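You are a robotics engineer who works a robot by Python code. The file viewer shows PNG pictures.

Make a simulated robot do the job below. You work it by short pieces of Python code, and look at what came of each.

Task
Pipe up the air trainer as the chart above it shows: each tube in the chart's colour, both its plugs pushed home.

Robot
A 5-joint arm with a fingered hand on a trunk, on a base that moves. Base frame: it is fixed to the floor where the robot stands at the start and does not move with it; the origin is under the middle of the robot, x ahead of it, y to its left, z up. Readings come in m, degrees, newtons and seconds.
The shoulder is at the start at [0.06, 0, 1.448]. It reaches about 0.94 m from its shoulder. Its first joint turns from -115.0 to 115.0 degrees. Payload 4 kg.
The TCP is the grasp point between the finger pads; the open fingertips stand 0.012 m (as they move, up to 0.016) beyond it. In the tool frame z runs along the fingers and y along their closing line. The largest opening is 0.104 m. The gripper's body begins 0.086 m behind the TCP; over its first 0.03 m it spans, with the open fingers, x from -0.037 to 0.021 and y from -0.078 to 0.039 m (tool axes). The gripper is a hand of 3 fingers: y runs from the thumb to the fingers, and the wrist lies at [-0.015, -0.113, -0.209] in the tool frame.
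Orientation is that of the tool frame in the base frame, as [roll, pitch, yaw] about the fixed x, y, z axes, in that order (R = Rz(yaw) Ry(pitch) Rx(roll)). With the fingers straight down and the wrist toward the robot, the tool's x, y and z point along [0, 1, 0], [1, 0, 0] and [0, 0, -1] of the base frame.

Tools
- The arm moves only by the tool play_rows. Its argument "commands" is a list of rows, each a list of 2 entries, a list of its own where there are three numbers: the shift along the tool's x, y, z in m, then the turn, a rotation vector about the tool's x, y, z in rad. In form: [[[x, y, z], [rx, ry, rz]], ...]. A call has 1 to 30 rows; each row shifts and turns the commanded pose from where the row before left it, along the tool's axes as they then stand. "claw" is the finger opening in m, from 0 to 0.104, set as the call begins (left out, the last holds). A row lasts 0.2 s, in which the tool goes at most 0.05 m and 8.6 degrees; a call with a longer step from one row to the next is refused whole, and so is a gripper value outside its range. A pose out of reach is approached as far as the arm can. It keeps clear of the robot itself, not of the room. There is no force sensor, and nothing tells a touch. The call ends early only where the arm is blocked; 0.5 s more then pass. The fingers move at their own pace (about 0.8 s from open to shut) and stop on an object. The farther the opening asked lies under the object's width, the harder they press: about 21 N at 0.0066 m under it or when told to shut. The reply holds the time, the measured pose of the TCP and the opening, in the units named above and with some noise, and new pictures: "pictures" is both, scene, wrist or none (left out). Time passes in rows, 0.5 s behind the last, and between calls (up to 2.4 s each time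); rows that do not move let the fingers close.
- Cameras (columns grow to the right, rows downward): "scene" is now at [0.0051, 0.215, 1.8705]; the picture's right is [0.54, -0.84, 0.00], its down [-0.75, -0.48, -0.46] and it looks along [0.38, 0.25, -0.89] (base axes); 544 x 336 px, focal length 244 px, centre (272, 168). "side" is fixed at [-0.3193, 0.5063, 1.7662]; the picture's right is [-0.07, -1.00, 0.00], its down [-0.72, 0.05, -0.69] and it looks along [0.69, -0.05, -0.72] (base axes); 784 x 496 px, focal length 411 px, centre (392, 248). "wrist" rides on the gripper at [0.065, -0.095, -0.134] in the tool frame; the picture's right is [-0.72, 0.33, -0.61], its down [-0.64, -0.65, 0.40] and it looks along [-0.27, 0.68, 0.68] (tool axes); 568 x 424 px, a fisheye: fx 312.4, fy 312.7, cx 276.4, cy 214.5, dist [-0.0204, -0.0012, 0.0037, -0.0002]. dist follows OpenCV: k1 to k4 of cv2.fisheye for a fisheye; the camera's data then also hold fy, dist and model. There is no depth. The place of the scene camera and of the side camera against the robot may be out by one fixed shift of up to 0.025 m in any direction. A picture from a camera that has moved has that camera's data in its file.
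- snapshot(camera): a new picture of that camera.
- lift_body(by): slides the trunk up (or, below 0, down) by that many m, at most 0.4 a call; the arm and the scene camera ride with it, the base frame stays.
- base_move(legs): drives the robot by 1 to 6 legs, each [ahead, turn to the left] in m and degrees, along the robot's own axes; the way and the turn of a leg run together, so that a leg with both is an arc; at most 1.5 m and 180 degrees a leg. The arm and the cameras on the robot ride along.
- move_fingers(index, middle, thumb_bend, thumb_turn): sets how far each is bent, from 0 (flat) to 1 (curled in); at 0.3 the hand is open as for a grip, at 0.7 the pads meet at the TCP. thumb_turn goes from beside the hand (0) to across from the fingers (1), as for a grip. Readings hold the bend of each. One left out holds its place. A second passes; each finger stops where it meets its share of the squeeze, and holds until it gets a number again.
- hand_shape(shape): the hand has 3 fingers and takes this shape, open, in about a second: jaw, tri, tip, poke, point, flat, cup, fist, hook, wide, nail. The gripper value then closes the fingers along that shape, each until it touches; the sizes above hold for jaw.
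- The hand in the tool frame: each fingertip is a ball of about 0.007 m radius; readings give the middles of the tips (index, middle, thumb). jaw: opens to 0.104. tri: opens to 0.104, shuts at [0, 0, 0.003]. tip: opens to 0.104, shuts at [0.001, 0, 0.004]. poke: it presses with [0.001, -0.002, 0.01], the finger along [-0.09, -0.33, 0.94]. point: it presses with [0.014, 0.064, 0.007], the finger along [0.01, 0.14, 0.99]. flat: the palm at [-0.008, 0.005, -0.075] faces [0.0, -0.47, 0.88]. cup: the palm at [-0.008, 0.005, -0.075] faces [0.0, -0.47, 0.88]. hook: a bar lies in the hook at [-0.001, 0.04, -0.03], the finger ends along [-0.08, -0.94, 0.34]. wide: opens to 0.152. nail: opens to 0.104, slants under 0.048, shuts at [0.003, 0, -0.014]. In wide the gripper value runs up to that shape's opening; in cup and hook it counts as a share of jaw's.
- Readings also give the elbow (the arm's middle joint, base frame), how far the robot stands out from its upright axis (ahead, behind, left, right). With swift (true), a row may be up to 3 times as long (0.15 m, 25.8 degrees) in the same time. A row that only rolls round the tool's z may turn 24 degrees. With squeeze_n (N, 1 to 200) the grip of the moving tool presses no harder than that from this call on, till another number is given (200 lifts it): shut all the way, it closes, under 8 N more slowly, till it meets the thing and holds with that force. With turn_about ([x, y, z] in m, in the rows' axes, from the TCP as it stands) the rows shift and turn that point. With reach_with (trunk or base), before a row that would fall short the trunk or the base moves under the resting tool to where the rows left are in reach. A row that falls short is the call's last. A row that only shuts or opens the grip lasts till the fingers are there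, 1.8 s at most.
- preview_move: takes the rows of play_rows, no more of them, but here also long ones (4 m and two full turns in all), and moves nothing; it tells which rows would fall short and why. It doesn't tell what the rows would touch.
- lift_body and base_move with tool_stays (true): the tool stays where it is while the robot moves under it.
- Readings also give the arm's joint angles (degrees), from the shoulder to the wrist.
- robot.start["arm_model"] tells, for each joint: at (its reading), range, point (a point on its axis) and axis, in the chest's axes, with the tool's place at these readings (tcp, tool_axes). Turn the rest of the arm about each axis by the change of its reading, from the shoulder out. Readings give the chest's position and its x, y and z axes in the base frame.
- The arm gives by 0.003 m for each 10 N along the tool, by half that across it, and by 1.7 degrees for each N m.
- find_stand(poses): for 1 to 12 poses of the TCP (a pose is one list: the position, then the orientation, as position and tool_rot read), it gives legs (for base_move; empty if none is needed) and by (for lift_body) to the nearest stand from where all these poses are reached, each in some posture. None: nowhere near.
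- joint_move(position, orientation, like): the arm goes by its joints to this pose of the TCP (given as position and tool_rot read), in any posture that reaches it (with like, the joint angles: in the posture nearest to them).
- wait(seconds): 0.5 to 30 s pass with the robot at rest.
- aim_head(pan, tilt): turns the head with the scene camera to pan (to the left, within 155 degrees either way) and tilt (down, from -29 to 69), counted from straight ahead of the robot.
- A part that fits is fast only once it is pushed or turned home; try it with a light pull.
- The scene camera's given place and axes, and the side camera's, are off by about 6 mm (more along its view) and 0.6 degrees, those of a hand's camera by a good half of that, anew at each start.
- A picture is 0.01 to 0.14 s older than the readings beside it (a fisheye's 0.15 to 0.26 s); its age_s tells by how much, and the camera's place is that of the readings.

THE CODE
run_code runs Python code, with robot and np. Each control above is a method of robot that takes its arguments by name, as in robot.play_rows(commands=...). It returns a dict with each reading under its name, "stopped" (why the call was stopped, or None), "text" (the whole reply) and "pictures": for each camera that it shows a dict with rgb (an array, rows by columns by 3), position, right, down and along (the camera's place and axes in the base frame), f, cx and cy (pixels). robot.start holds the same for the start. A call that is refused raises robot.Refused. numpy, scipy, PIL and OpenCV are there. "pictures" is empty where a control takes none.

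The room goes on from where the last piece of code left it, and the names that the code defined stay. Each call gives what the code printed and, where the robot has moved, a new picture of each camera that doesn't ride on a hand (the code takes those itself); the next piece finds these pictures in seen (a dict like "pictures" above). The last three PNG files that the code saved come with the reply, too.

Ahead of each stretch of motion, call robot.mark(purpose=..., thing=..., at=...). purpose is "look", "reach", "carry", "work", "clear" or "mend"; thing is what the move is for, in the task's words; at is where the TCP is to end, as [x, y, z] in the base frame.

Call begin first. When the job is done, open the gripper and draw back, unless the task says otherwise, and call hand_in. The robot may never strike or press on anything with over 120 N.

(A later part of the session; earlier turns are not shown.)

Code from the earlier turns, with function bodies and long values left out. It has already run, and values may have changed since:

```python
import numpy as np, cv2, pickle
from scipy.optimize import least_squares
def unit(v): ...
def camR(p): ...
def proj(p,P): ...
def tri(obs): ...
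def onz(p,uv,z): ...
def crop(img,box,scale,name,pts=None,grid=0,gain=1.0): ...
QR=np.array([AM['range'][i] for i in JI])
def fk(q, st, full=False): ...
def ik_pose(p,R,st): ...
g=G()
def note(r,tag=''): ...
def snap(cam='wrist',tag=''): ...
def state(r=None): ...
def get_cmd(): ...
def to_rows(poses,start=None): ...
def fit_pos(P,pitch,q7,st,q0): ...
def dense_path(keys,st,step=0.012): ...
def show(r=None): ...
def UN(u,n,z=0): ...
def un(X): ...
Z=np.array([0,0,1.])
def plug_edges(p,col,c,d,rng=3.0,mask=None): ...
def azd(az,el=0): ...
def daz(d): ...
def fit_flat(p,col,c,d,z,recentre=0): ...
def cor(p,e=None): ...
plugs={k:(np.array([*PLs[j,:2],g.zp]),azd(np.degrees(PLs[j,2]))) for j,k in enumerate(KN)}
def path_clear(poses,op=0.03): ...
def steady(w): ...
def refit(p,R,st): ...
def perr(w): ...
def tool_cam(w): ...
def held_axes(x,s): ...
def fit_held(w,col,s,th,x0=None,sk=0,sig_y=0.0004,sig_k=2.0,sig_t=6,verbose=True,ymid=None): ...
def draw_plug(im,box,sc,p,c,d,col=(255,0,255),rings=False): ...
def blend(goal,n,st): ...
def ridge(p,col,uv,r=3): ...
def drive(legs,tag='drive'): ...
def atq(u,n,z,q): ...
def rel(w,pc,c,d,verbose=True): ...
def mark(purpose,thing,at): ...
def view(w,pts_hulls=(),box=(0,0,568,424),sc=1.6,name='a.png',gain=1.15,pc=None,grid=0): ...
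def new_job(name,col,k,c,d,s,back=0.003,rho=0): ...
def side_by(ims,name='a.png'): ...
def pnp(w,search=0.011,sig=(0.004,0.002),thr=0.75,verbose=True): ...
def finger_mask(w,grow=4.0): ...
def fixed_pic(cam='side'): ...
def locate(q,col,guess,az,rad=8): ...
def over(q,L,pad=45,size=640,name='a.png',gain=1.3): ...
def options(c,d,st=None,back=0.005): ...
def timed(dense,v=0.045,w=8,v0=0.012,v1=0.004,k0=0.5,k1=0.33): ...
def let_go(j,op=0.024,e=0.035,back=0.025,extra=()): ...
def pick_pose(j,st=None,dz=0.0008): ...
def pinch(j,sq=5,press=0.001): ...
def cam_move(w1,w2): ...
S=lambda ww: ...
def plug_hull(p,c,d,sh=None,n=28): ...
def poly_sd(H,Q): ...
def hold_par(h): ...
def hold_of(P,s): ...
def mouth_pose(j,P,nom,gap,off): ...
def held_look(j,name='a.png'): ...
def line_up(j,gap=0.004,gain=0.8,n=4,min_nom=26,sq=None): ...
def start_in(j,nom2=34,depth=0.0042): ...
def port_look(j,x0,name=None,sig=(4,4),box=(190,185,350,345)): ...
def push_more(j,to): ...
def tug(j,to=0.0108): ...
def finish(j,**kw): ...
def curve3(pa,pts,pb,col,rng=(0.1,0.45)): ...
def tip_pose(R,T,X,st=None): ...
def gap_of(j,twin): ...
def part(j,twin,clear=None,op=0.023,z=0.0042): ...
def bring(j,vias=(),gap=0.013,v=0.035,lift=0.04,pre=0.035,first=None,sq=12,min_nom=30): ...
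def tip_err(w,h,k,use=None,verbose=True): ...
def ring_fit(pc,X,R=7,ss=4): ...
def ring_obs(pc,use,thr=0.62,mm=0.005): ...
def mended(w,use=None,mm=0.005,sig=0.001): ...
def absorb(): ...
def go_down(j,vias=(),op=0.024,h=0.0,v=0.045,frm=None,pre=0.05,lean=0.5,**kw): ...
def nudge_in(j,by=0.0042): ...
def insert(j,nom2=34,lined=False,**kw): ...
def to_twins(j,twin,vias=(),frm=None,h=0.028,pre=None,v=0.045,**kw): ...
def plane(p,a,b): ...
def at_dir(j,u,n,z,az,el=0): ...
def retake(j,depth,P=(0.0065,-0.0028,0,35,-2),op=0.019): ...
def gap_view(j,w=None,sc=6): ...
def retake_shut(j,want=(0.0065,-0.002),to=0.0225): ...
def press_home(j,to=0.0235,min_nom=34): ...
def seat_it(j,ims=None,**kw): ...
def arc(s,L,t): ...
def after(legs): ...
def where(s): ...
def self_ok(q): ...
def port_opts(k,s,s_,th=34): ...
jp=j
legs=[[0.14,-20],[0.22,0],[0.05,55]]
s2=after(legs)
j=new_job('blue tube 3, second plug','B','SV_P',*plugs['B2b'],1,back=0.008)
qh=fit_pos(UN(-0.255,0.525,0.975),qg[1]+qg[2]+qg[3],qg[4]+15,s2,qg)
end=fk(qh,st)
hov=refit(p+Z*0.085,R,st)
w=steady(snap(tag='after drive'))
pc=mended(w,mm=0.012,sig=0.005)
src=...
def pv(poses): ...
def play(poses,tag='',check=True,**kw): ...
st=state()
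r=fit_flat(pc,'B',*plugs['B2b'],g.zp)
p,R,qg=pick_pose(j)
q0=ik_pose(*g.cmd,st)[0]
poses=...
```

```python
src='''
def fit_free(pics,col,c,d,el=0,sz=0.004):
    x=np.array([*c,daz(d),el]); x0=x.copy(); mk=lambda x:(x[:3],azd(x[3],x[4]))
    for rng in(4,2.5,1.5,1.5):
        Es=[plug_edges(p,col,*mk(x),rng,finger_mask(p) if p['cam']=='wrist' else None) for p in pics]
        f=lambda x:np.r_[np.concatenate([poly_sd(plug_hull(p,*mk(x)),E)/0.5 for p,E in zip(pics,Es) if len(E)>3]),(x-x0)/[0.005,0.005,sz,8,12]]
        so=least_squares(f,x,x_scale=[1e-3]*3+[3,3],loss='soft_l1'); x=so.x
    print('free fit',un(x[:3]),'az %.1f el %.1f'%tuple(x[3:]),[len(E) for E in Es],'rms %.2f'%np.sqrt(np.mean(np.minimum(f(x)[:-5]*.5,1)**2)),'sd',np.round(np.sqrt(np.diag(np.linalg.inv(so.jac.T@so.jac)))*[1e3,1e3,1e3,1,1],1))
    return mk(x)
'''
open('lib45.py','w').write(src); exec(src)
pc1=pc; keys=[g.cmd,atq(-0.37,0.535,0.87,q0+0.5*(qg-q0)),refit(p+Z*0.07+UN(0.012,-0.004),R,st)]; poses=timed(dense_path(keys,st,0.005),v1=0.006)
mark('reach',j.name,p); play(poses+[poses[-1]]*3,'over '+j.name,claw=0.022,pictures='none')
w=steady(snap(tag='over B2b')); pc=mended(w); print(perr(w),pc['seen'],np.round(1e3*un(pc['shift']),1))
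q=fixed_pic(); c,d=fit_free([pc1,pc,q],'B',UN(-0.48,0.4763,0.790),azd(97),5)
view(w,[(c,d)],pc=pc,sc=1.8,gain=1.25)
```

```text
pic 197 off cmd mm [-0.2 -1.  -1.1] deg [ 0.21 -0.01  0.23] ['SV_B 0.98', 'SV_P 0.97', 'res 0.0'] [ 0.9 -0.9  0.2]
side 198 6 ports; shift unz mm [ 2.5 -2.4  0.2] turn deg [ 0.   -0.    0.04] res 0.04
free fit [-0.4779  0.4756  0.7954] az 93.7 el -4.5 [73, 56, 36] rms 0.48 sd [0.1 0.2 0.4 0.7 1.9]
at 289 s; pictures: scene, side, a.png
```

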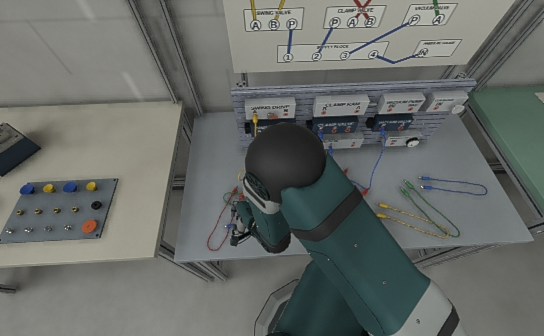

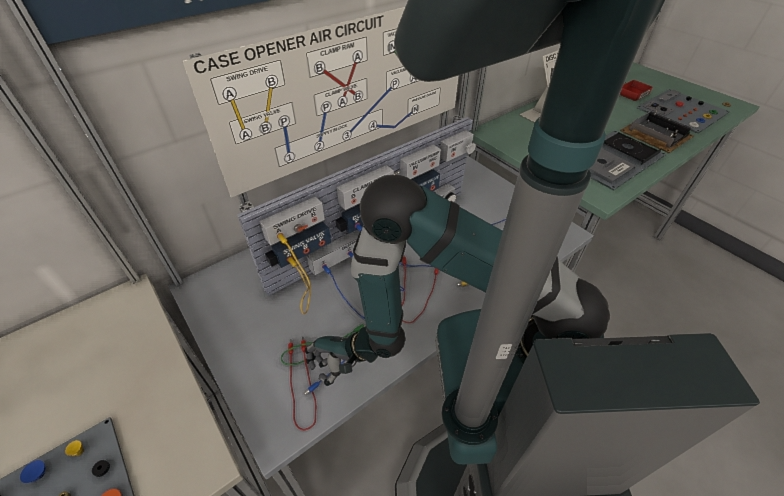

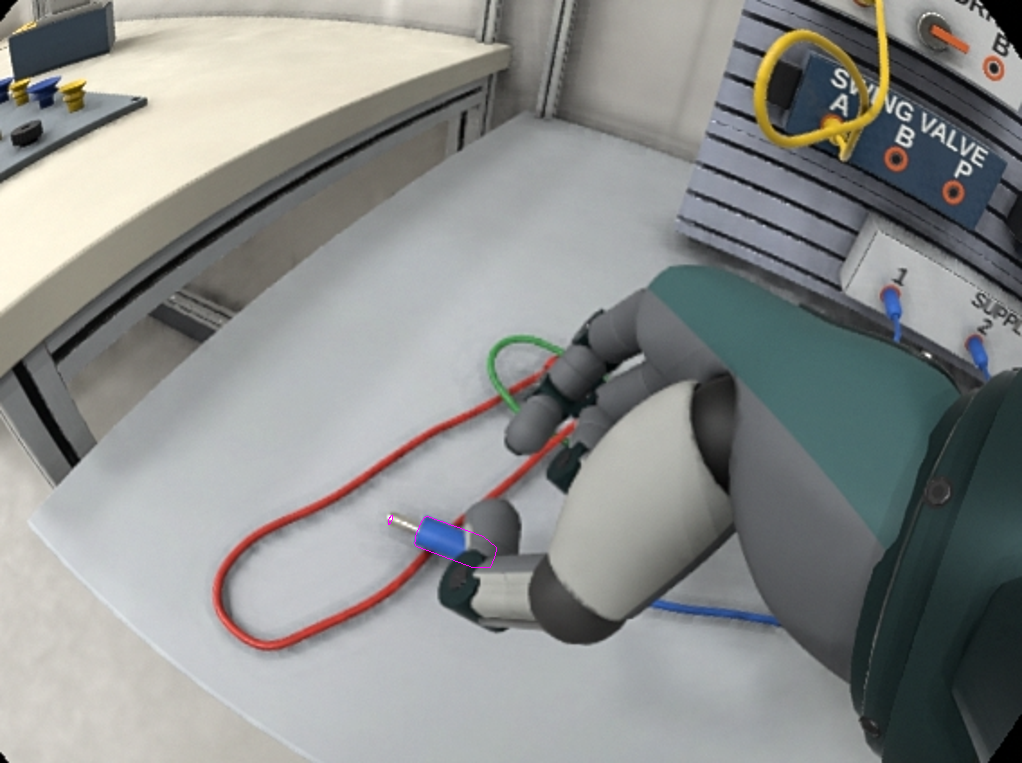

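```python
j.c=UN(-0.4785,0.4757,0.7942); j.d=azd(95); j.back=0.0068
p,R,qg=pick_pose(j,dz=0.0012); keys=[g.cmd,refit(p+Z*0.025+UN(0.005,0),R,st),(p,R)]; poses=timed(dense_path(keys,st,0.004),v=0.025,v1=0.003)
play(poses+[poses[-1]]*3,'at '+j.name,pictures='none'); pc2=pc
w=steady(snap(tag='at B2b')); j.w=w; pc=mended(w); print(perr(w),pc['seen'],np.round(1e3*un(pc['shift']),1)); q=fixed_pic()
c,d=fit_free([pc1,pc2,pc],'B',j.c,j.d,-3); j.rel=rel(w,pc,c,d)
x,E=fit_held(w,'B',1,35,x0=np.r_[j.rel[0],35,0],sig_y=0.004,ymid=0,sig_k=4,sig_t=10); print(hold_par(held_axes(x,1))*[1e3,1e3,1e3,1,1])
box=(200,190,370,350); im=crop(w['rgb'],box,4,None,gain=1.4); draw_plug(im,box,4,pc,c,d); side_by([im,crop(q['rgb'],(285,355,345,415),640/60,None,gain=1.4)])
```

```text
pic 199 off cmd mm [-0.7 -0.7  0.7] deg [0.09 0.16 0.04] ['SV_B 0.98', 'res 0.1'] [ 0.3 -0.4 -0.1]
side 200 7 ports; shift unz mm [ 3.5 -2.8  0.5] turn deg [0.01 0.04 0.08] res 0.05
free fit [-0.4798  0.4763  0.7926] az 99.5 el 9.5 [74, 58, 136] rms 0.55 sd [0.1 0.1 0.3 0.5 0.8]
in tool: along 6.7 up -4.6 y 1.8 tilt 23.3 skew -4.4
held: along 7.1 up -7.4 y 4.3 mm, tilt 29.7 skew -0.8, n 132 rms 0.24, sd [0.3 0.4 0.5 1.8 1.3]
[ 7.2368 -7.4451  4.3803 29.6939 -0.7743]
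at 291 s; pictures: scene, side, a.png
```

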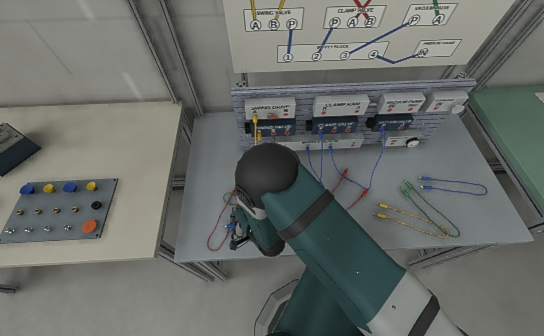

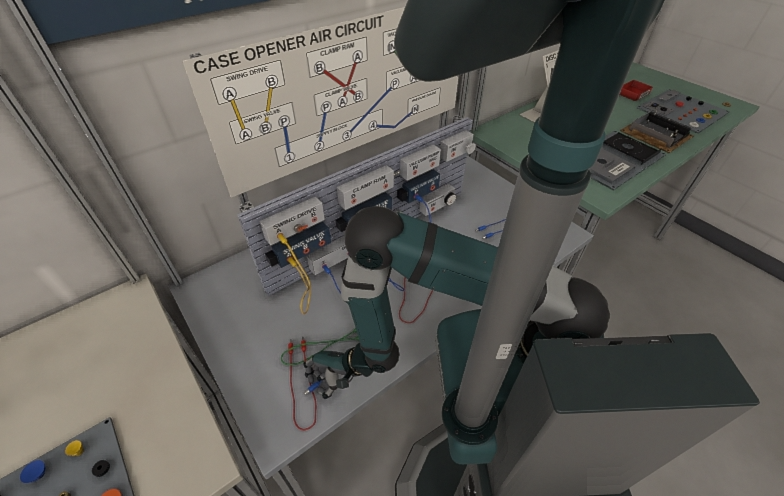

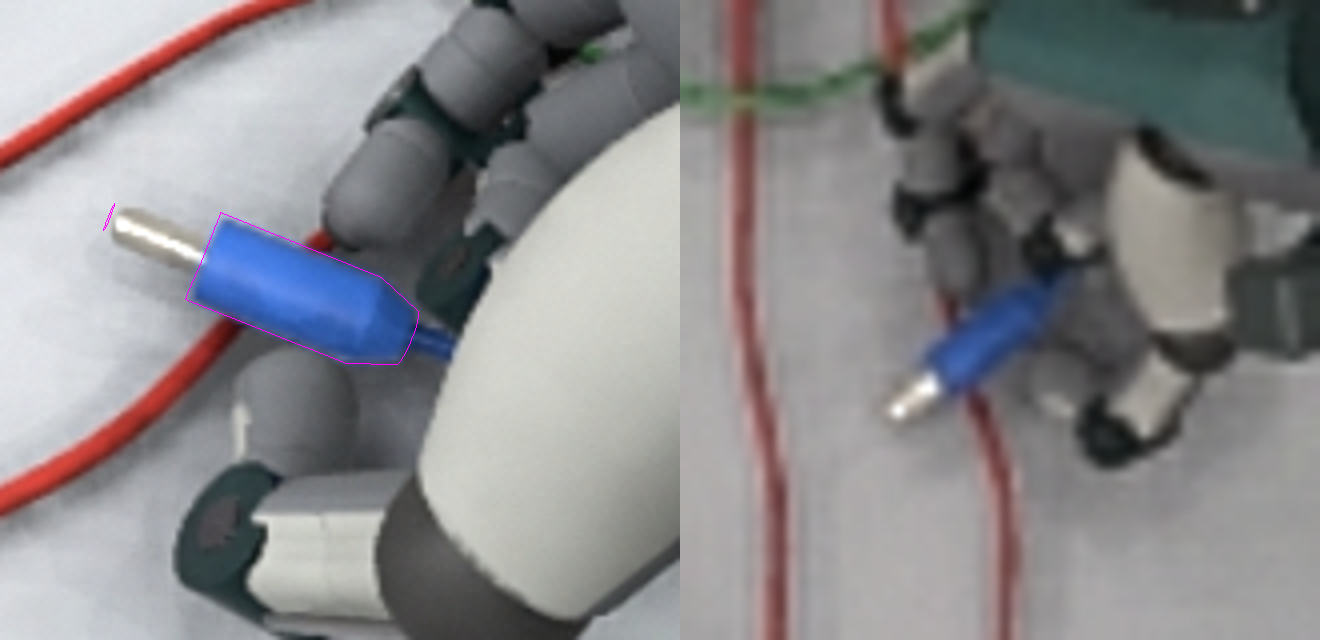

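```python
R=g.cmd[1]; dv=unit(R[:,1]*[1,1,0])*0.003-Z*0.0056-j.d*0.0007; poses=blend(refit(g.cmd[0]+dv,R,st),2,st); play(poses+[poses[-1]]*3,'settle',pictures='none')
w=steady(snap(tag='at B2b')); j.w=w; print(perr(w)); P0_=[0.0078,-0.002,0.001,30,-1]; h=hold_of(P0_,1)
x,E=fit_held(w,'B',1,30,x0=np.r_[h[0],30,-1],sig_y=0.004,ymid=0,sig_k=4,sig_t=10); j.rel=held_axes(x,1); print(hold_par(j.rel)*[1e3,1e3,1e3,1,1]); q=snap('side')
im=crop(w['rgb'],box,4,None,gain=1.4); draw_plug(im,box,4,tool_cam(w),*j.rel); side_by([im,crop(q['rgb'],(285,355,345,415),640/60,None,gain=1.4)])
```

```text
pic 201 off cmd mm [-0.2  0.1  0.3] deg [ 0.11  0.18 -0.12]
held: along 8.7 up -2.0 y 1.0 mm, tilt 24.5 skew -7.5, n 151 rms 0.22, sd [0.4 0.5 0.6 1.3 0.9]
[ 8.806  -2.0568  2.1865 24.5327 -7.505 ]
at 292 s; pictures: scene, side, a.png
```

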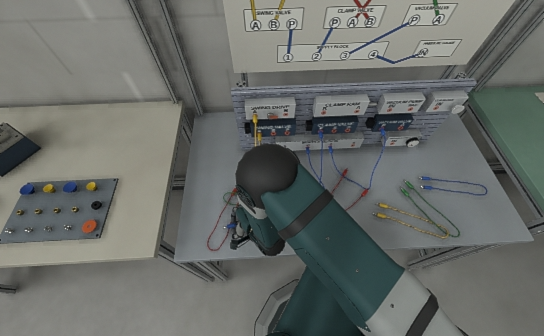

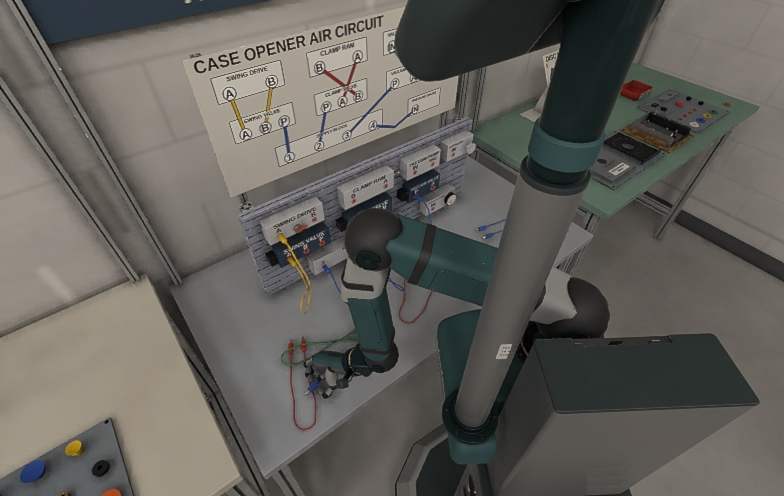

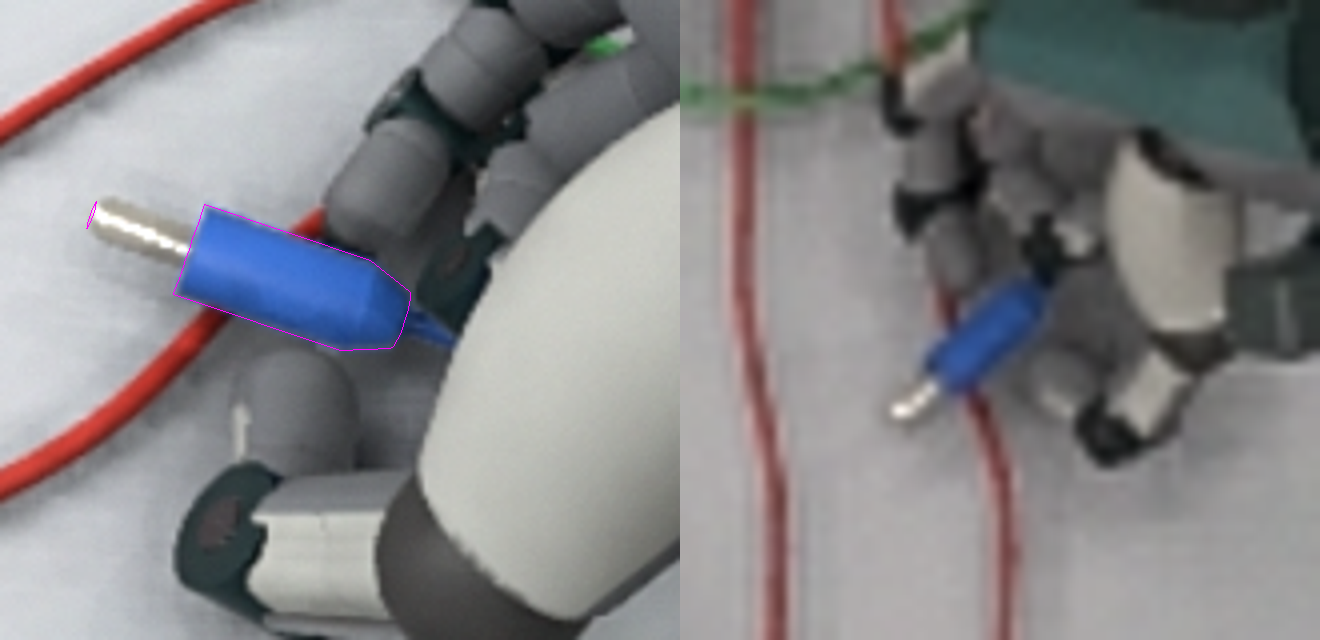

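```python
j.th=float(j.th); play([refit(g.cmd[0]+azd(100)*0.0014-Z*0.0003,g.cmd[1],st)],'close '+j.name,claw=0.0,squeeze_n=5,pictures='none'); print(g.last['grip_width'])
if g.last['grip_width']>0.0175: play([g.cmd],'close',pictures='none'); print(g.last['grip_width'])
j.h=hold_of([0.0075,-0.004,0,25,-3],1); g.off=np.array([-0.0005,0,-0.001])
w=bring(j,first=UN(0.003,0.008,0.028),vias=[(-0.385,0.575,0.825,0.3),(-0.30,0.635,0.885,0.7)],pre=0.035,min_nom=28,sq=12)
```

```text
0.0141
20 min clearance table 0.015 panel 0.019 q [-46.  46. 102.  12. 122.]
t 298.2 tcp unz [-0.2709  0.7202  0.9241] err mm (u,n,z) [ 1.7 -0.1 -0. ] rot err [-0.08  0.02  0.08] w 0.0058 q [-46.3  45.4 101.6  12.6 121.9] chest [-0.0256  0.1867 -1.4783  1.2   ]
held: along 9.1 up -2.0 y 0.3 tilt 23.8 skew -9.7 n 87 rms 0.28 w 0.0058
   pic 203 tip-port mm [ -0.5 -11.6   6.1] cmd [ -1.2 -11.7   3.7] az 1.8 el 7.7 ['SD_B 0.99', 'SV_B 0.97', 'SV_P 0.97', 'res 0.3'] true-read [-0.  -0.4  0.8]
at 298 s; pictures: scene, side, a.png
```

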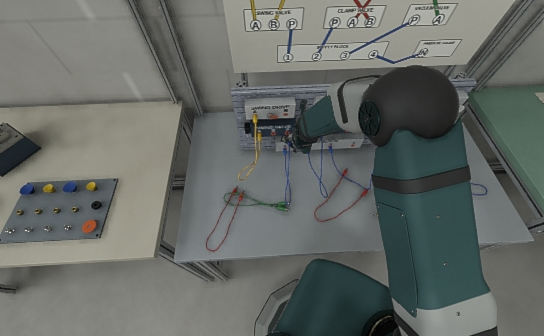

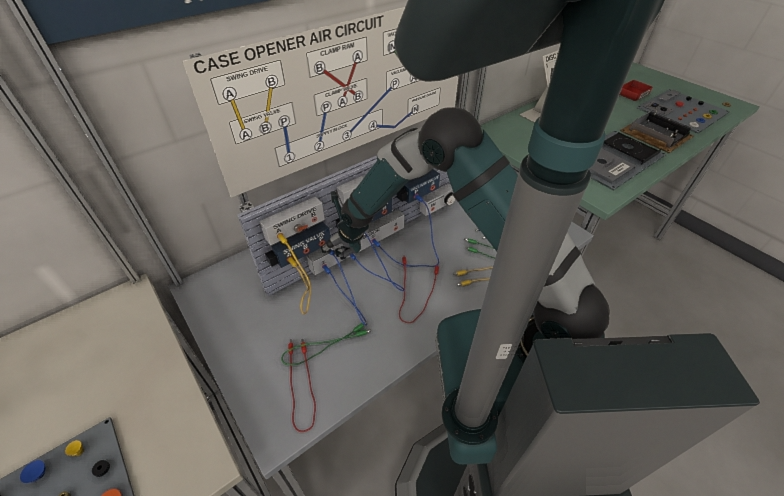

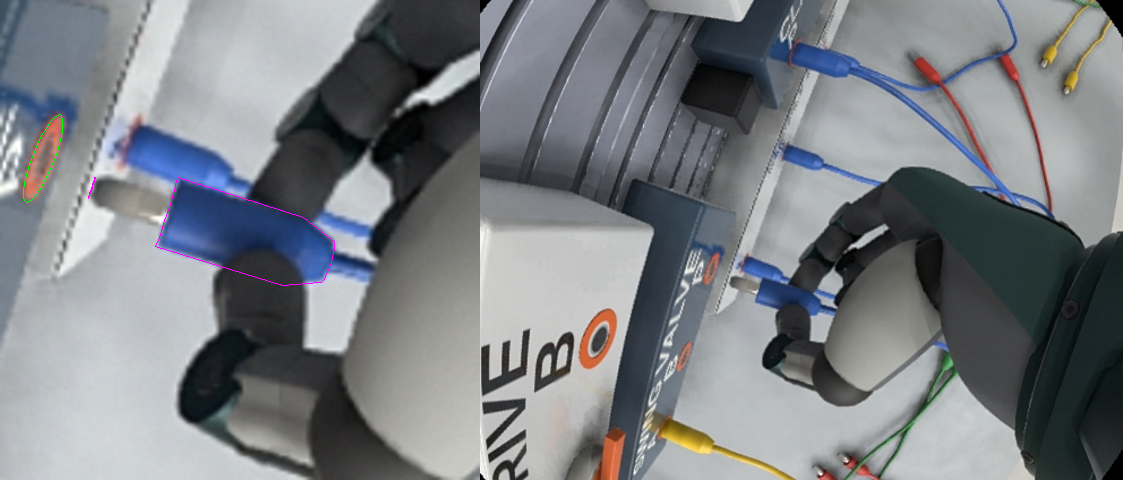

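```python
insert(j,min_nom=28)
```

```text
min clearance table 0.125 panel 0.000
held: along 8.9 up -2.1 y 0.4 tilt 25.1 skew -9.1 n 95 rms 0.24 w 0.0058
   pic 204 tip-port mm [-0.6 -2.7 -1.3] cmd [-0.9 -4.1 -2.9] az -2.2 el 1.8 ['SD_B 0.98', 'SV_B 0.97', 'SV_P 0.91', 'res 0.3'] true-read [ 1.6 -0.   0.7]
off [-0.3  0.  -1.6]
min clearance table 0.125 panel -0.004
pic 205 SV_P depth 3.4 mm az 0.4 el -1.5 off [-0.1 -0.2] n 107 rms 0.37 sd [0.1 0.4 1.3]
    ['SD_B 0.99', 'SV_B 0.96', 'SV_P 0.83', 'res 0.3'] in tool: along 9.0 up -2.3 y -0.7 tilt 35.4 skew -8.1
off [-1.  0. -3.]
   behind cmd 6.4 mm, w 0.0066
pic 206 SV_P depth 14.4 mm az -0.5 el 8.1 off [0.5 0. ] n 101 rms 0.35 sd [0.1 0.4 1.1]
    ['SD_B 0.98', 'SV_B 0.97', 'res 0.2'] in tool: along 6.2 up -3.0 y 0.3 tilt 29.5 skew -9.4
   ahead of cmd 2.0 mm, w 0.0056
pic 207 SV_P depth 14.3 mm az -1.1 el 7.0 off [ 0.3 -0.2] n 106 rms 0.29 sd [0.1 0.4 1.3]
    ['SD_B 0.99', 'SV_B 0.95', 'SV_P 0.71', 'res 0.5'] in tool: along 8.5 up -3.5 y 0.5 tilt 29.8 skew -8.0
HOME SV_P
at 305 s; pictures: scene, side, a.png
```

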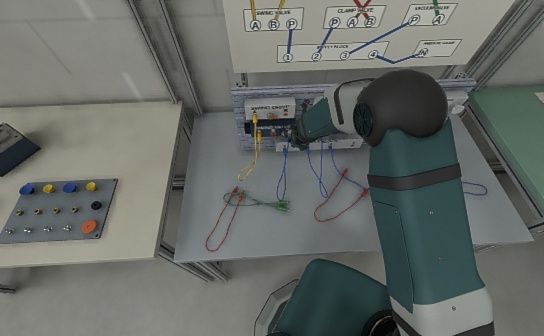

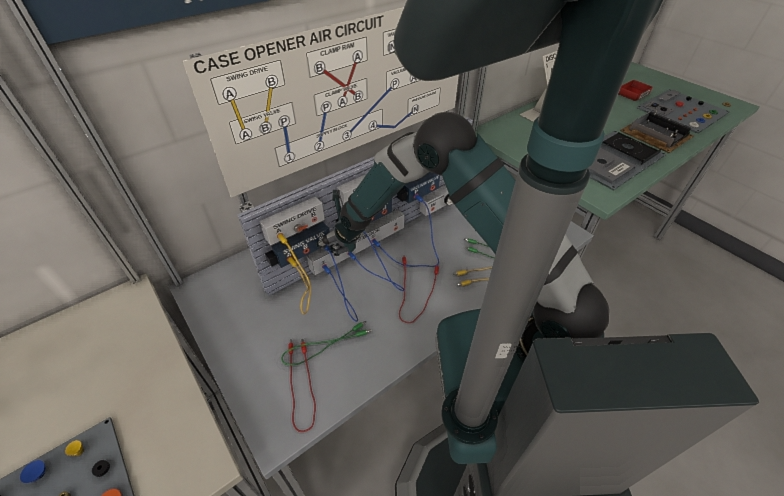

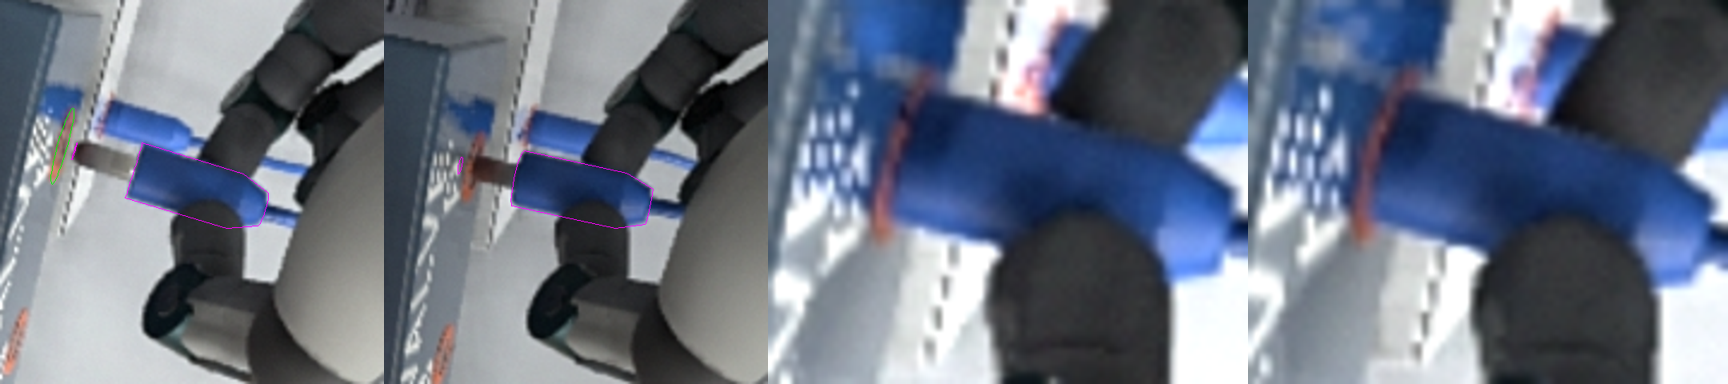

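```python
X=UN(0.26,0.43,g.zp); L=[]
for p_ in g.pics:
    if p_['cam']=='wrist':
        Q=(X-p_['position'])@camR(p_); uv=proj(p_,X)
        if Q[2]>0 and 10<uv[0]<558 and 10<uv[1]<414: L.append((round(float(np.linalg.norm(Q)),2),p_['id'],np.round(uv).tolist()))
print(sorted(L)[:10])
ids=[p_['id'] for p_ in g.pics if p_['cam']=='side' and p_['id'] in (161,162,163,164,169,172,175,179,184,188)]
avg=np.mean([np.asarray(g.pics[i]['rgb'],float) for i in ids],0)
side_by([crop(avg,(420,125,560,300),5,None,grid=10,gain=1.3),crop(g.pics[144]['rgb'],(420,0,568,150),875/150,None,gain=1.2)])
```

```text
[(0.45, 2, [46.0, 152.0]), (0.47, 111, [511.0, 244.0]), (0.48, 114, [509.0, 241.0]), (0.48, 118, [531.0, 242.0]), (0.48, 119, [531.0, 242.0]), (0.48, 120, [534.0, 242.0]), (0.48, 121, [537.0, 242.0]), (0.48, 122, [534.0, 243.0]), (0.49, 100, [547.0, 51.0]), (0.49, 117, [512.0, 246.0])]
at 305 s; pictures: a.png
```

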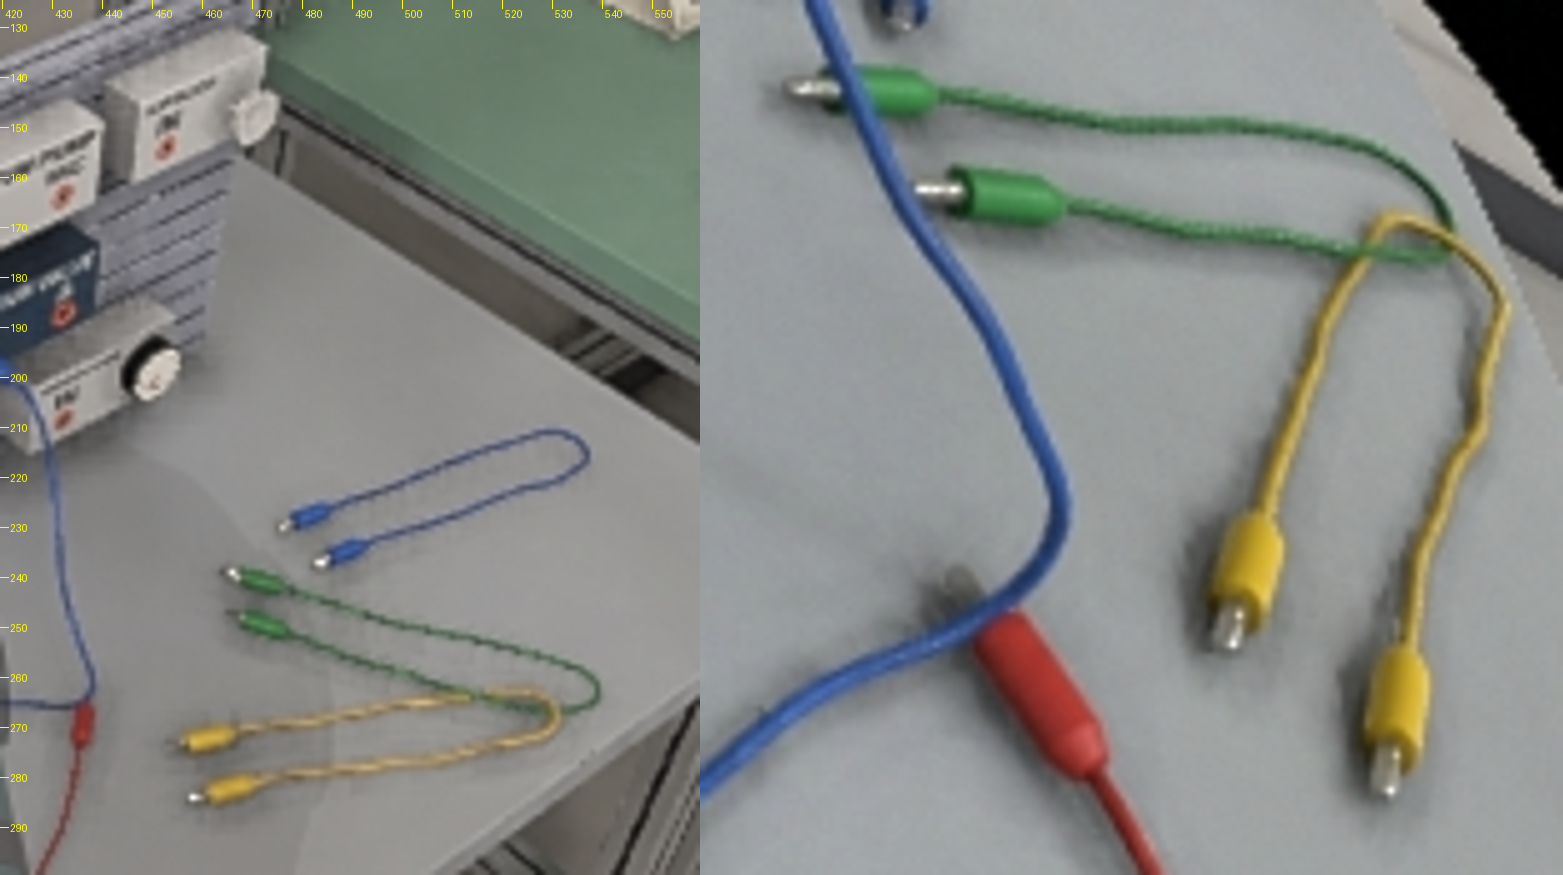

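```python
qa=pnp(g.pics[184],search=0.02,sig=(0.012,0.01),thr=0.5)[0]; qa=dict(qa); qa['rgb']=avg
for k in ('B4a','B4b','G2a','G2b','Y2a','Y2b'):
    print(k,end=''); plugs[k]=locate(qa,k[0],plugs[k][0],daz(plugs[k][1]),rad=4)
# gauge dial and cup, from the first scene picture and the side picture
p0=cor(g.pics[0]); p1=cor(g.pics[1]); side_by([crop(p0['rgb'],(325,100,400,160),9,None,grid=10),crop(p1['rgb'],(415,130,490,215),540/85,None,grid=10,gain=1.3)])
for legs in ([[0.05,-60],[0.56,0],[0.05,50]],[[0.05,-60],[0.62,0],[0.05,50]]):
    s_=after(legs); print(legs,where(s_)); options(*plugs['B4b'],s_); port_opts('PG_IN',1,s_); port_opts('S4',1,s_)
```

```text
side 184 9 ports; shift unz mm [ 2.7 -2.2  0.3] turn deg [-0.    0.02  0.04] res 0.04
B4a   B [0.2682 0.6277 0.7868] az 66.5 rms 0.52 n 23
B4b   B [0.2618 0.5879 0.7868] az 69.1 rms 0.52 n 24
G2a   G [0.1708 0.5727 0.7868] az 27.6 rms 0.35 n 26
G2b   G [0.1979 0.6025 0.7868] az 28.4 rms 0.37 n 26
Y2a   Y [0.0705 0.5248 0.7868] az 64.9 rms 0.37 n 27
Y2b   Y [0.0533 0.4876 0.7868] az 68.0 rms 0.39 n 27
[[0.05, -60], [0.56, 0], [0.05, 50]] base [0.477 0.067] heading -45 shoulder [0.52  0.109]
  s 1 tilt 50.2 [-70.  74. 111. -64.  63.] [-0.001  7.     0.127  4.   ]
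   PG_IN s 1 rho 58 [-74.  73.  67.  10. 145.] [ 0.023  6.     0.01  19.   ] cam [0.229 0.73  0.991] wrist [0.234 0.621 1.017]
   S4 s 1 rho 66 [-84.  98.  16.  31. 157.] [ 0.018  6.     0.01  19.   ] cam [0.089 0.73  0.98 ] wrist [0.098 0.621 1.005]
[[0.05, -60], [0.62, 0], [0.05, 50]] base [0.537 0.061] heading -45 shoulder [0.58  0.103]
  s 1 tilt 68.1 [-75.  83. 100. -76.  76.] [-0.009 16.     0.129  4.   ]
   PG_IN s 1 rho 61 [-78.  79.  54.  15. 149.] [ 0.021  6.     0.01  19.   ] cam [0.236 0.73  0.988] wrist [0.242 0.621 1.013]
   S4 out of reach
at 305 s; pictures: a.png
```

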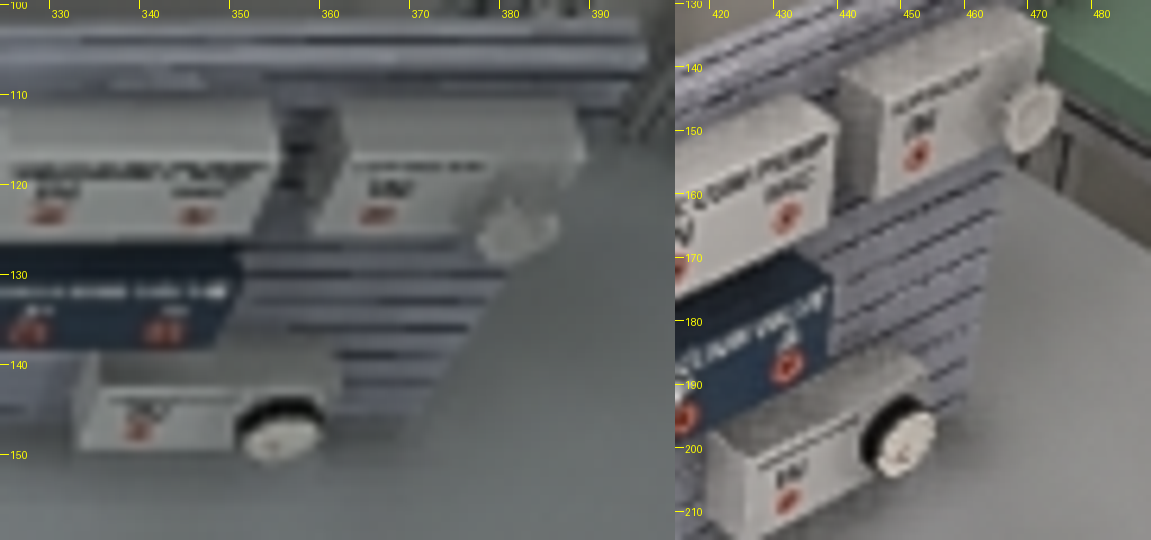

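```python
print('dial',un(tri([(p1,(450,198.5)),(p0,(355.5,147.5))])[0]),'cup',un(tri([(p1,(470.5,148.5)),(p0,(381.5,125))])[0]))
over(qa,[plugs['B4a'],plugs['B4b']],pad=14,size=600,name=None).save('a.png')
for i in (110,111,124,127,140,144):
    pcx=mended(g.pics[i],mm=0.008,sig=0.003); print(i,np.round(proj(pcx,plugs['B4b'][0])))
    for k in('B4a','B4b'):
        r=fit_flat(pcx,'B',plugs[k][0],azd(75),g.zp,3)
        if r: print('   ',k,un(r[0]),round(daz(r[1]),1),round(r[3],2),len(r[2]))
```

```text
dial [0.2308 0.754  0.8521] cup [0.284  0.7462 1.0363]
110 [470.  42.]
    B4a [0.2722 0.625  0.7868] 79.9 0.53 41
    B4b [0.2641 0.5858 0.7868] 79.2 0.4 39
111 [420. 203.]
124 [543. 195.]
    B4a [0.2723 0.6251 0.7868] 79.9 0.43 30
    B4b [0.2645 0.5863 0.7868] 76.0 0.36 27
127 [473.  49.]
    B4a [0.2772 0.6223 0.7868] 102.8 0.65 43
    B4b [0.2634 0.5858 0.7868] 78.5 0.42 39
140 [467. 100.]
    B4a [0.2803 0.6265 0.7868] 92.8 0.47 22
    B4b [0.274  0.5865 0.7868] 91.6 0.54 23
144 [454.  -2.]
at 305 s; pictures: a.png
```

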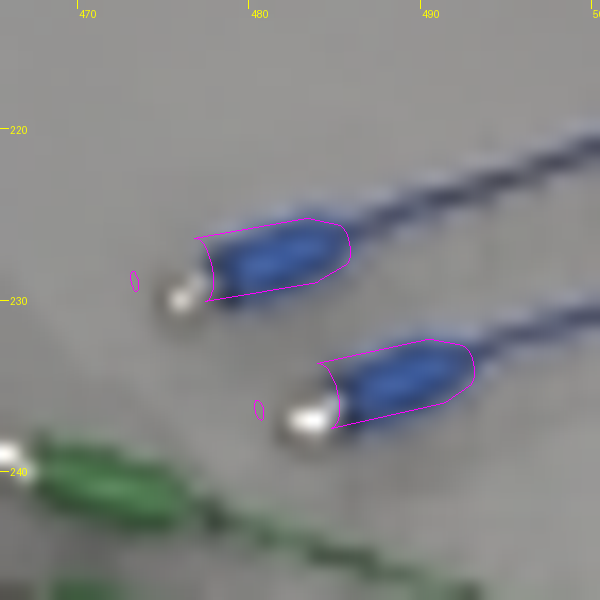

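```python
s_=open('lib27.py').read().replace("if s<=0 or s>0.6 or","if s<=0 or s>0.6 or np.linalg.norm(p['position']-c)>0.2 or"); open('lib46.py','w').write(s_); exec(s_)
plugs['B4a']=(UN(0.2715,0.6255,g.zp),azd(79.5)); plugs['B4b']=(UN(0.2638,0.5862,g.zp),azd(78.5))
for k in ('B4a','B4b','G2a','G2b','Y2a','Y2b'):
    print(k,end=''); r=locate(qa,k[0],plugs[k][0],daz(plugs[k][1]),rad=4)
    if k[0]!='B': plugs[k]=r
legs=[[0.05,-63],[0.565,0],[0.05,53]]; s2=after(legs); print(where(s2)); options(*plugs['B4b'],s2); port_opts('PG_IN',1,s2)
jp=j; j=new_job('blue tube 4, first plug','B','PG_IN',*plugs['B4b'],1,back=0.0055); p,R,qg=pick_pose(j,s2); st=state()
qh=fit_pos(UN(0.36,0.58,0.96),qg[1]+qg[2]+qg[3],qg[4]+25,s2,qg); end=fk(qh,st); print(np.round(qh),un(end[0])); q0=ik_pose(*g.cmd,st)[0]
for L in ([[0.025,-31]],[[0.05,-63]],[[0.05,-63],[0.3,0]],[[0.05,-63],[0.565,0]],[[0.05,-63],[0.565,0],[0.025,26]]): print(un(fk(qh,after(L))[0]))
print(self_ok(qh))
```

```text
B4a   B [0.2726 0.6254 0.7868] az 75.7 rms 0.42 n 24
B4b   B [0.2666 0.5854 0.7868] az 76.9 rms 0.44 n 24
G2a   G [0.1708 0.5727 0.7868] az 27.7 rms 0.35 n 26
G2b   G [0.1977 0.6022 0.7868] az 32.0 rms 0.38 n 26
Y2a   Y [0.0734 0.5234 0.7868] az 68.6 rms 0.34 n 27
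Y2b   Y [0.0556 0.4865 0.7868] az 71.7 rms 0.34 n 28
base [0.479 0.034] heading -45 shoulder [0.522 0.077]
  s 1 tilt 31.6 [-69.  68. 105. -40.  46.] [0.006 3.    0.121 4.   ]
   PG_IN s 1 rho 57 [-73.  78.  55.  17. 143.] [ 0.024  6.     0.01  19.   ] cam [0.227 0.73  0.992] wrist [0.231 0.621 1.018]
[-59.  36. 130. -33.  71.] [-0.3815  0.5988  0.96  ]
[-0.066   0.6498  0.96  ]
[0.2382 0.5244 0.96  ]
[0.5351 0.4811 0.96  ]
[0.7973 0.4429 0.96  ]
[0.5995 0.5616 0.96  ]
every row is in reach
at 305 s; pictures: scene, side
```

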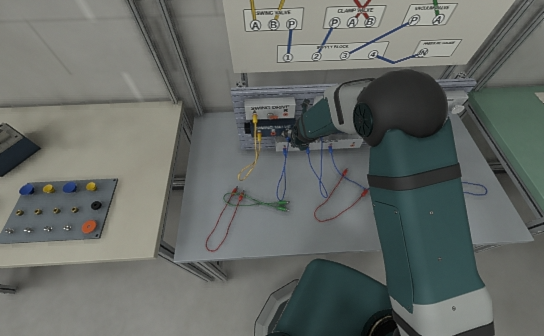

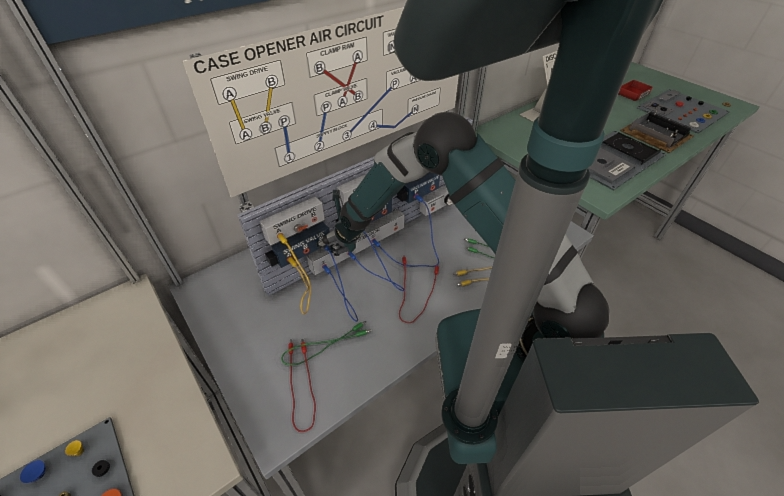

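```python
legs=[[0.05,-63],[0.57,0],[0.04,45]]; s2=after(legs); print(where(s2)); p,R,qg=pick_pose(j,s2); print(np.round(qg),self_ok(qg)); port_opts('PG_IN',1,s2)
q0=ik_pose(*g.cmd,st)[0]; qh=fit_pos(UN(-0.245,0.59,1.03),150,100,st,q0); end=fk(qh,st); print(np.round(qh),self_ok(qh))
w=let_go(jp,extra=[end]); mark('reach',j.name,p); r=drive(legs); note(robot.wait(seconds=0.5),'wait')
w=steady(snap(tag='after drive')); pc=mended(w,mm=0.014,sig=0.006); print(pc['seen'],np.round(1e3*un(pc['shift']),1)); view(w,[plugs[k] for k in('B4a','B4b','G2a','G2b')],pc=pc,sc=1.8,gain=1.25)
```

```text
base [0.476 0.028] heading -53 shoulder [0.524 0.064]
[-76.  68. 103. -38.  45.] every row is in reach

   PG_IN s 1 rho 57 [-81.  81.  49.  20. 143.] [ 0.024  6.     0.01  19.   ] cam [0.226 0.73  0.992] wrist [0.231 0.621 1.018]
[-45.  16. 135.  -1. 100.] every row is in reach

let go 10 min clearance table 0.119 panel 0.011
base [0.4731 0.0216] -54.22261853082901 shoulder [0.5217 0.0567 1.1995] tcp [0.5652 0.5271 1.0288]
['res 0.0'] [0.3 0.  1.7]
at 317 s; pictures: scene, side, a.png
```

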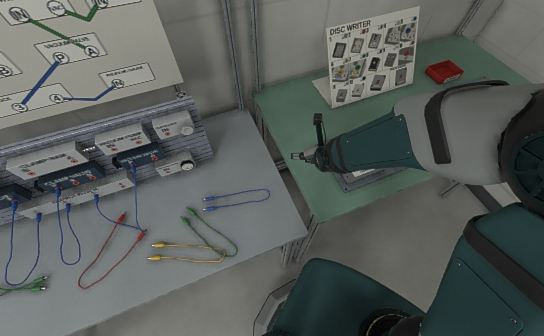

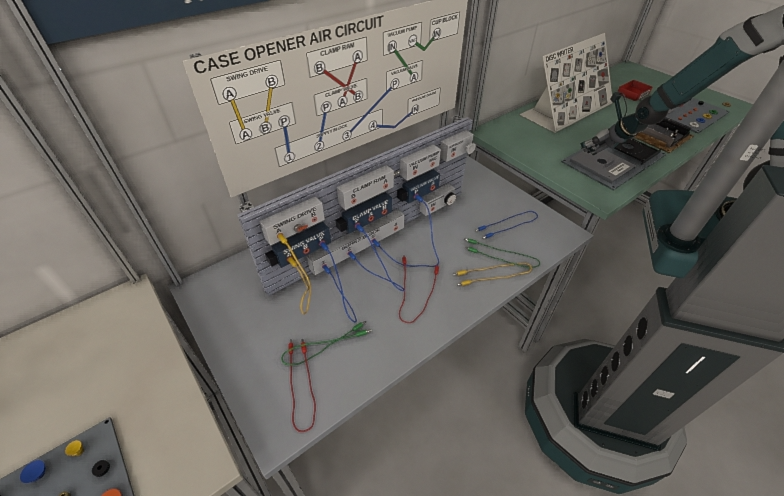

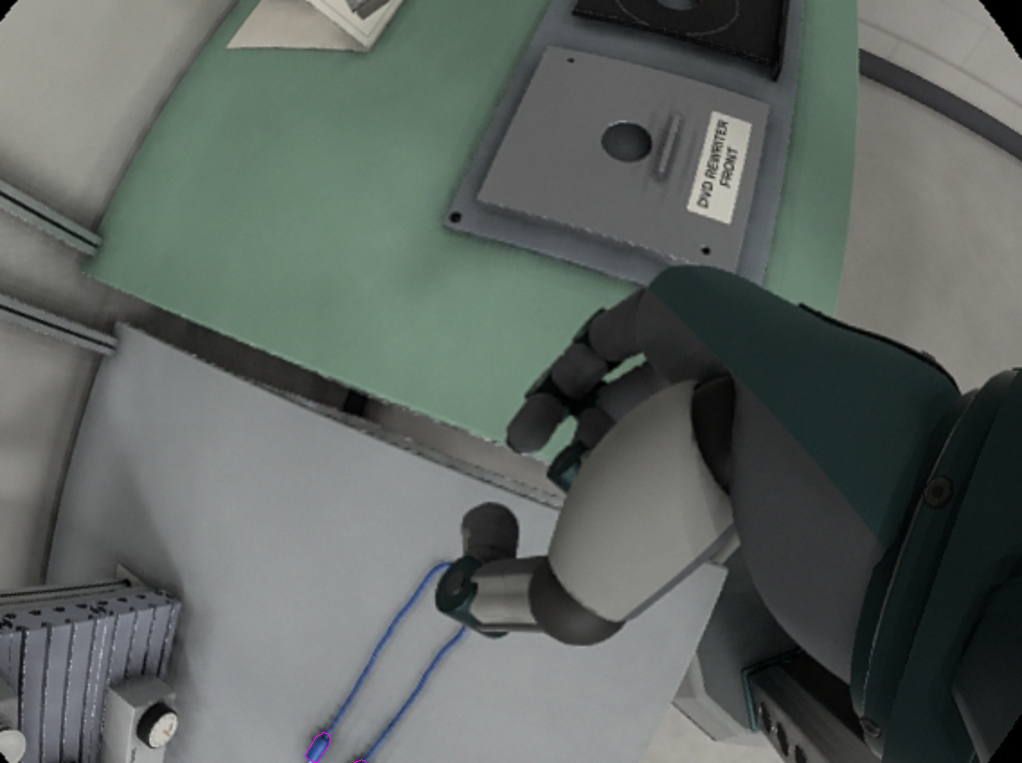

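```python
w=to_twins(j,plugs['B4a'],vias=[(0.42,0.56,0.94,0.5)],h=0.05,pre=UN(0.03,-0.005,0.03))
pc=mended(w,mm=0.014,sig=0.006); print(pc['seen'],np.round(1e3*un(pc['shift']),1),np.round(1e3*un(g.sh),1))
```

```text
tilt 30.6 q [-78.  57. 113. -36.  46.] twin at 40.0 mm, along 0.3, by the index
16 min clearance table 0.070 panel 0.120
pic 211 off cmd mm [-1.2  0.9  0.5] deg [ 0.11 -0.01  0.27] ['CV_A 0.97', 'CV_B 0.97', 'S4 0.98', 'PG_IN 0.99', 'res 0.1'] [ 0.9 -1.   1.3]
twin [0.2699 0.6257 0.7868] az 79.1 n 95 rms 0.24 moved [-1.6  0.2  0. ]
['CV_A 0.97', 'S4 0.98', 'PG_IN 0.99', 'res 0.1'] [ 1.2 -1.4  1.3] [ 0.8 -0.8  1.4]
at 321 s; pictures: scene, side, a.png
```

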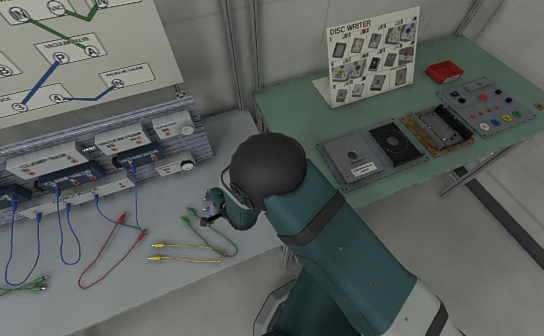

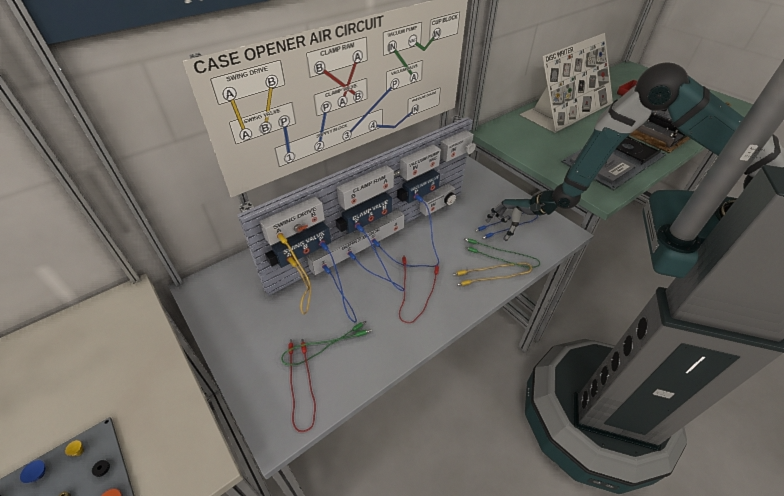

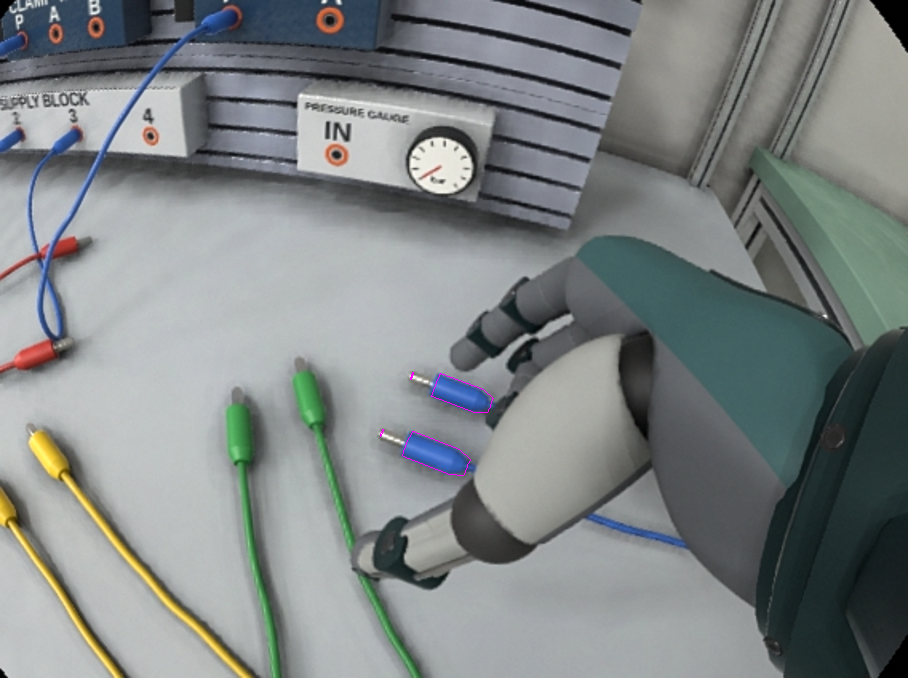

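```python
g.sh=pc['shift'].copy(); absorb(); pc=mended(w)
for k in ('B4a','B4b','G2a','G2b','Y2a'):
    print(k,end=''); plugs[k]=locate(pc,k[0],plugs[k][0],daz(plugs[k][1]),rad=0)
j.c,j.d=plugs['B4b']; w=part(j,plugs['B4a'],z=0.0052,clear=0.055); show()
```

```text
world shifted by mm [-1.2  1.4  0. ] total [ 0.8 -0.4  0. ]
B4a   B [0.2689 0.6267 0.7868] az 79.3 rms 0.23 n 95
B4b   B [0.2616 0.5872 0.7868] az 79.4 rms 0.22 n 105
G2a   G [0.1693 0.5736 0.7868] az 25.9 rms 0.24 n 96
G2b   G [0.1962 0.6034 0.7868] az 30.8 rms 0.26 n 92
Y2a   Y [0.0708 0.5248 0.7868] az 69.2 rms 0.24 n 84
part 7
6
pic 212 off cmd mm [ 0.  -0.3  1.7] deg [ 0.15 -0.1   0.25]
ports ['S4 0.99', 'PG_IN 0.99', 'res 0.1'] true-read mm [-0.5 -0.2  0.6]
plug [0.2618 0.5869 0.7868] az 79.7 n 132 rms 0.22 moved [ 0.2 -0.3  0. ]
in tool: along 4.9 up -3.0 y 0.3 tilt 29.5 skew -0.0
t 326.6 tcp unz [0.2626 0.5869 0.7752] err mm (u,n,z) [ 0.9 -0.3  1.1] rot err [-0.04 -0.2   0.17] w 0.0233 q [-77.   68.1 101.4 -35.6  43.1] chest [  0.2811  -0.381  -20.4447   1.1995]
at 327 s; pictures: scene, side, a.png
```

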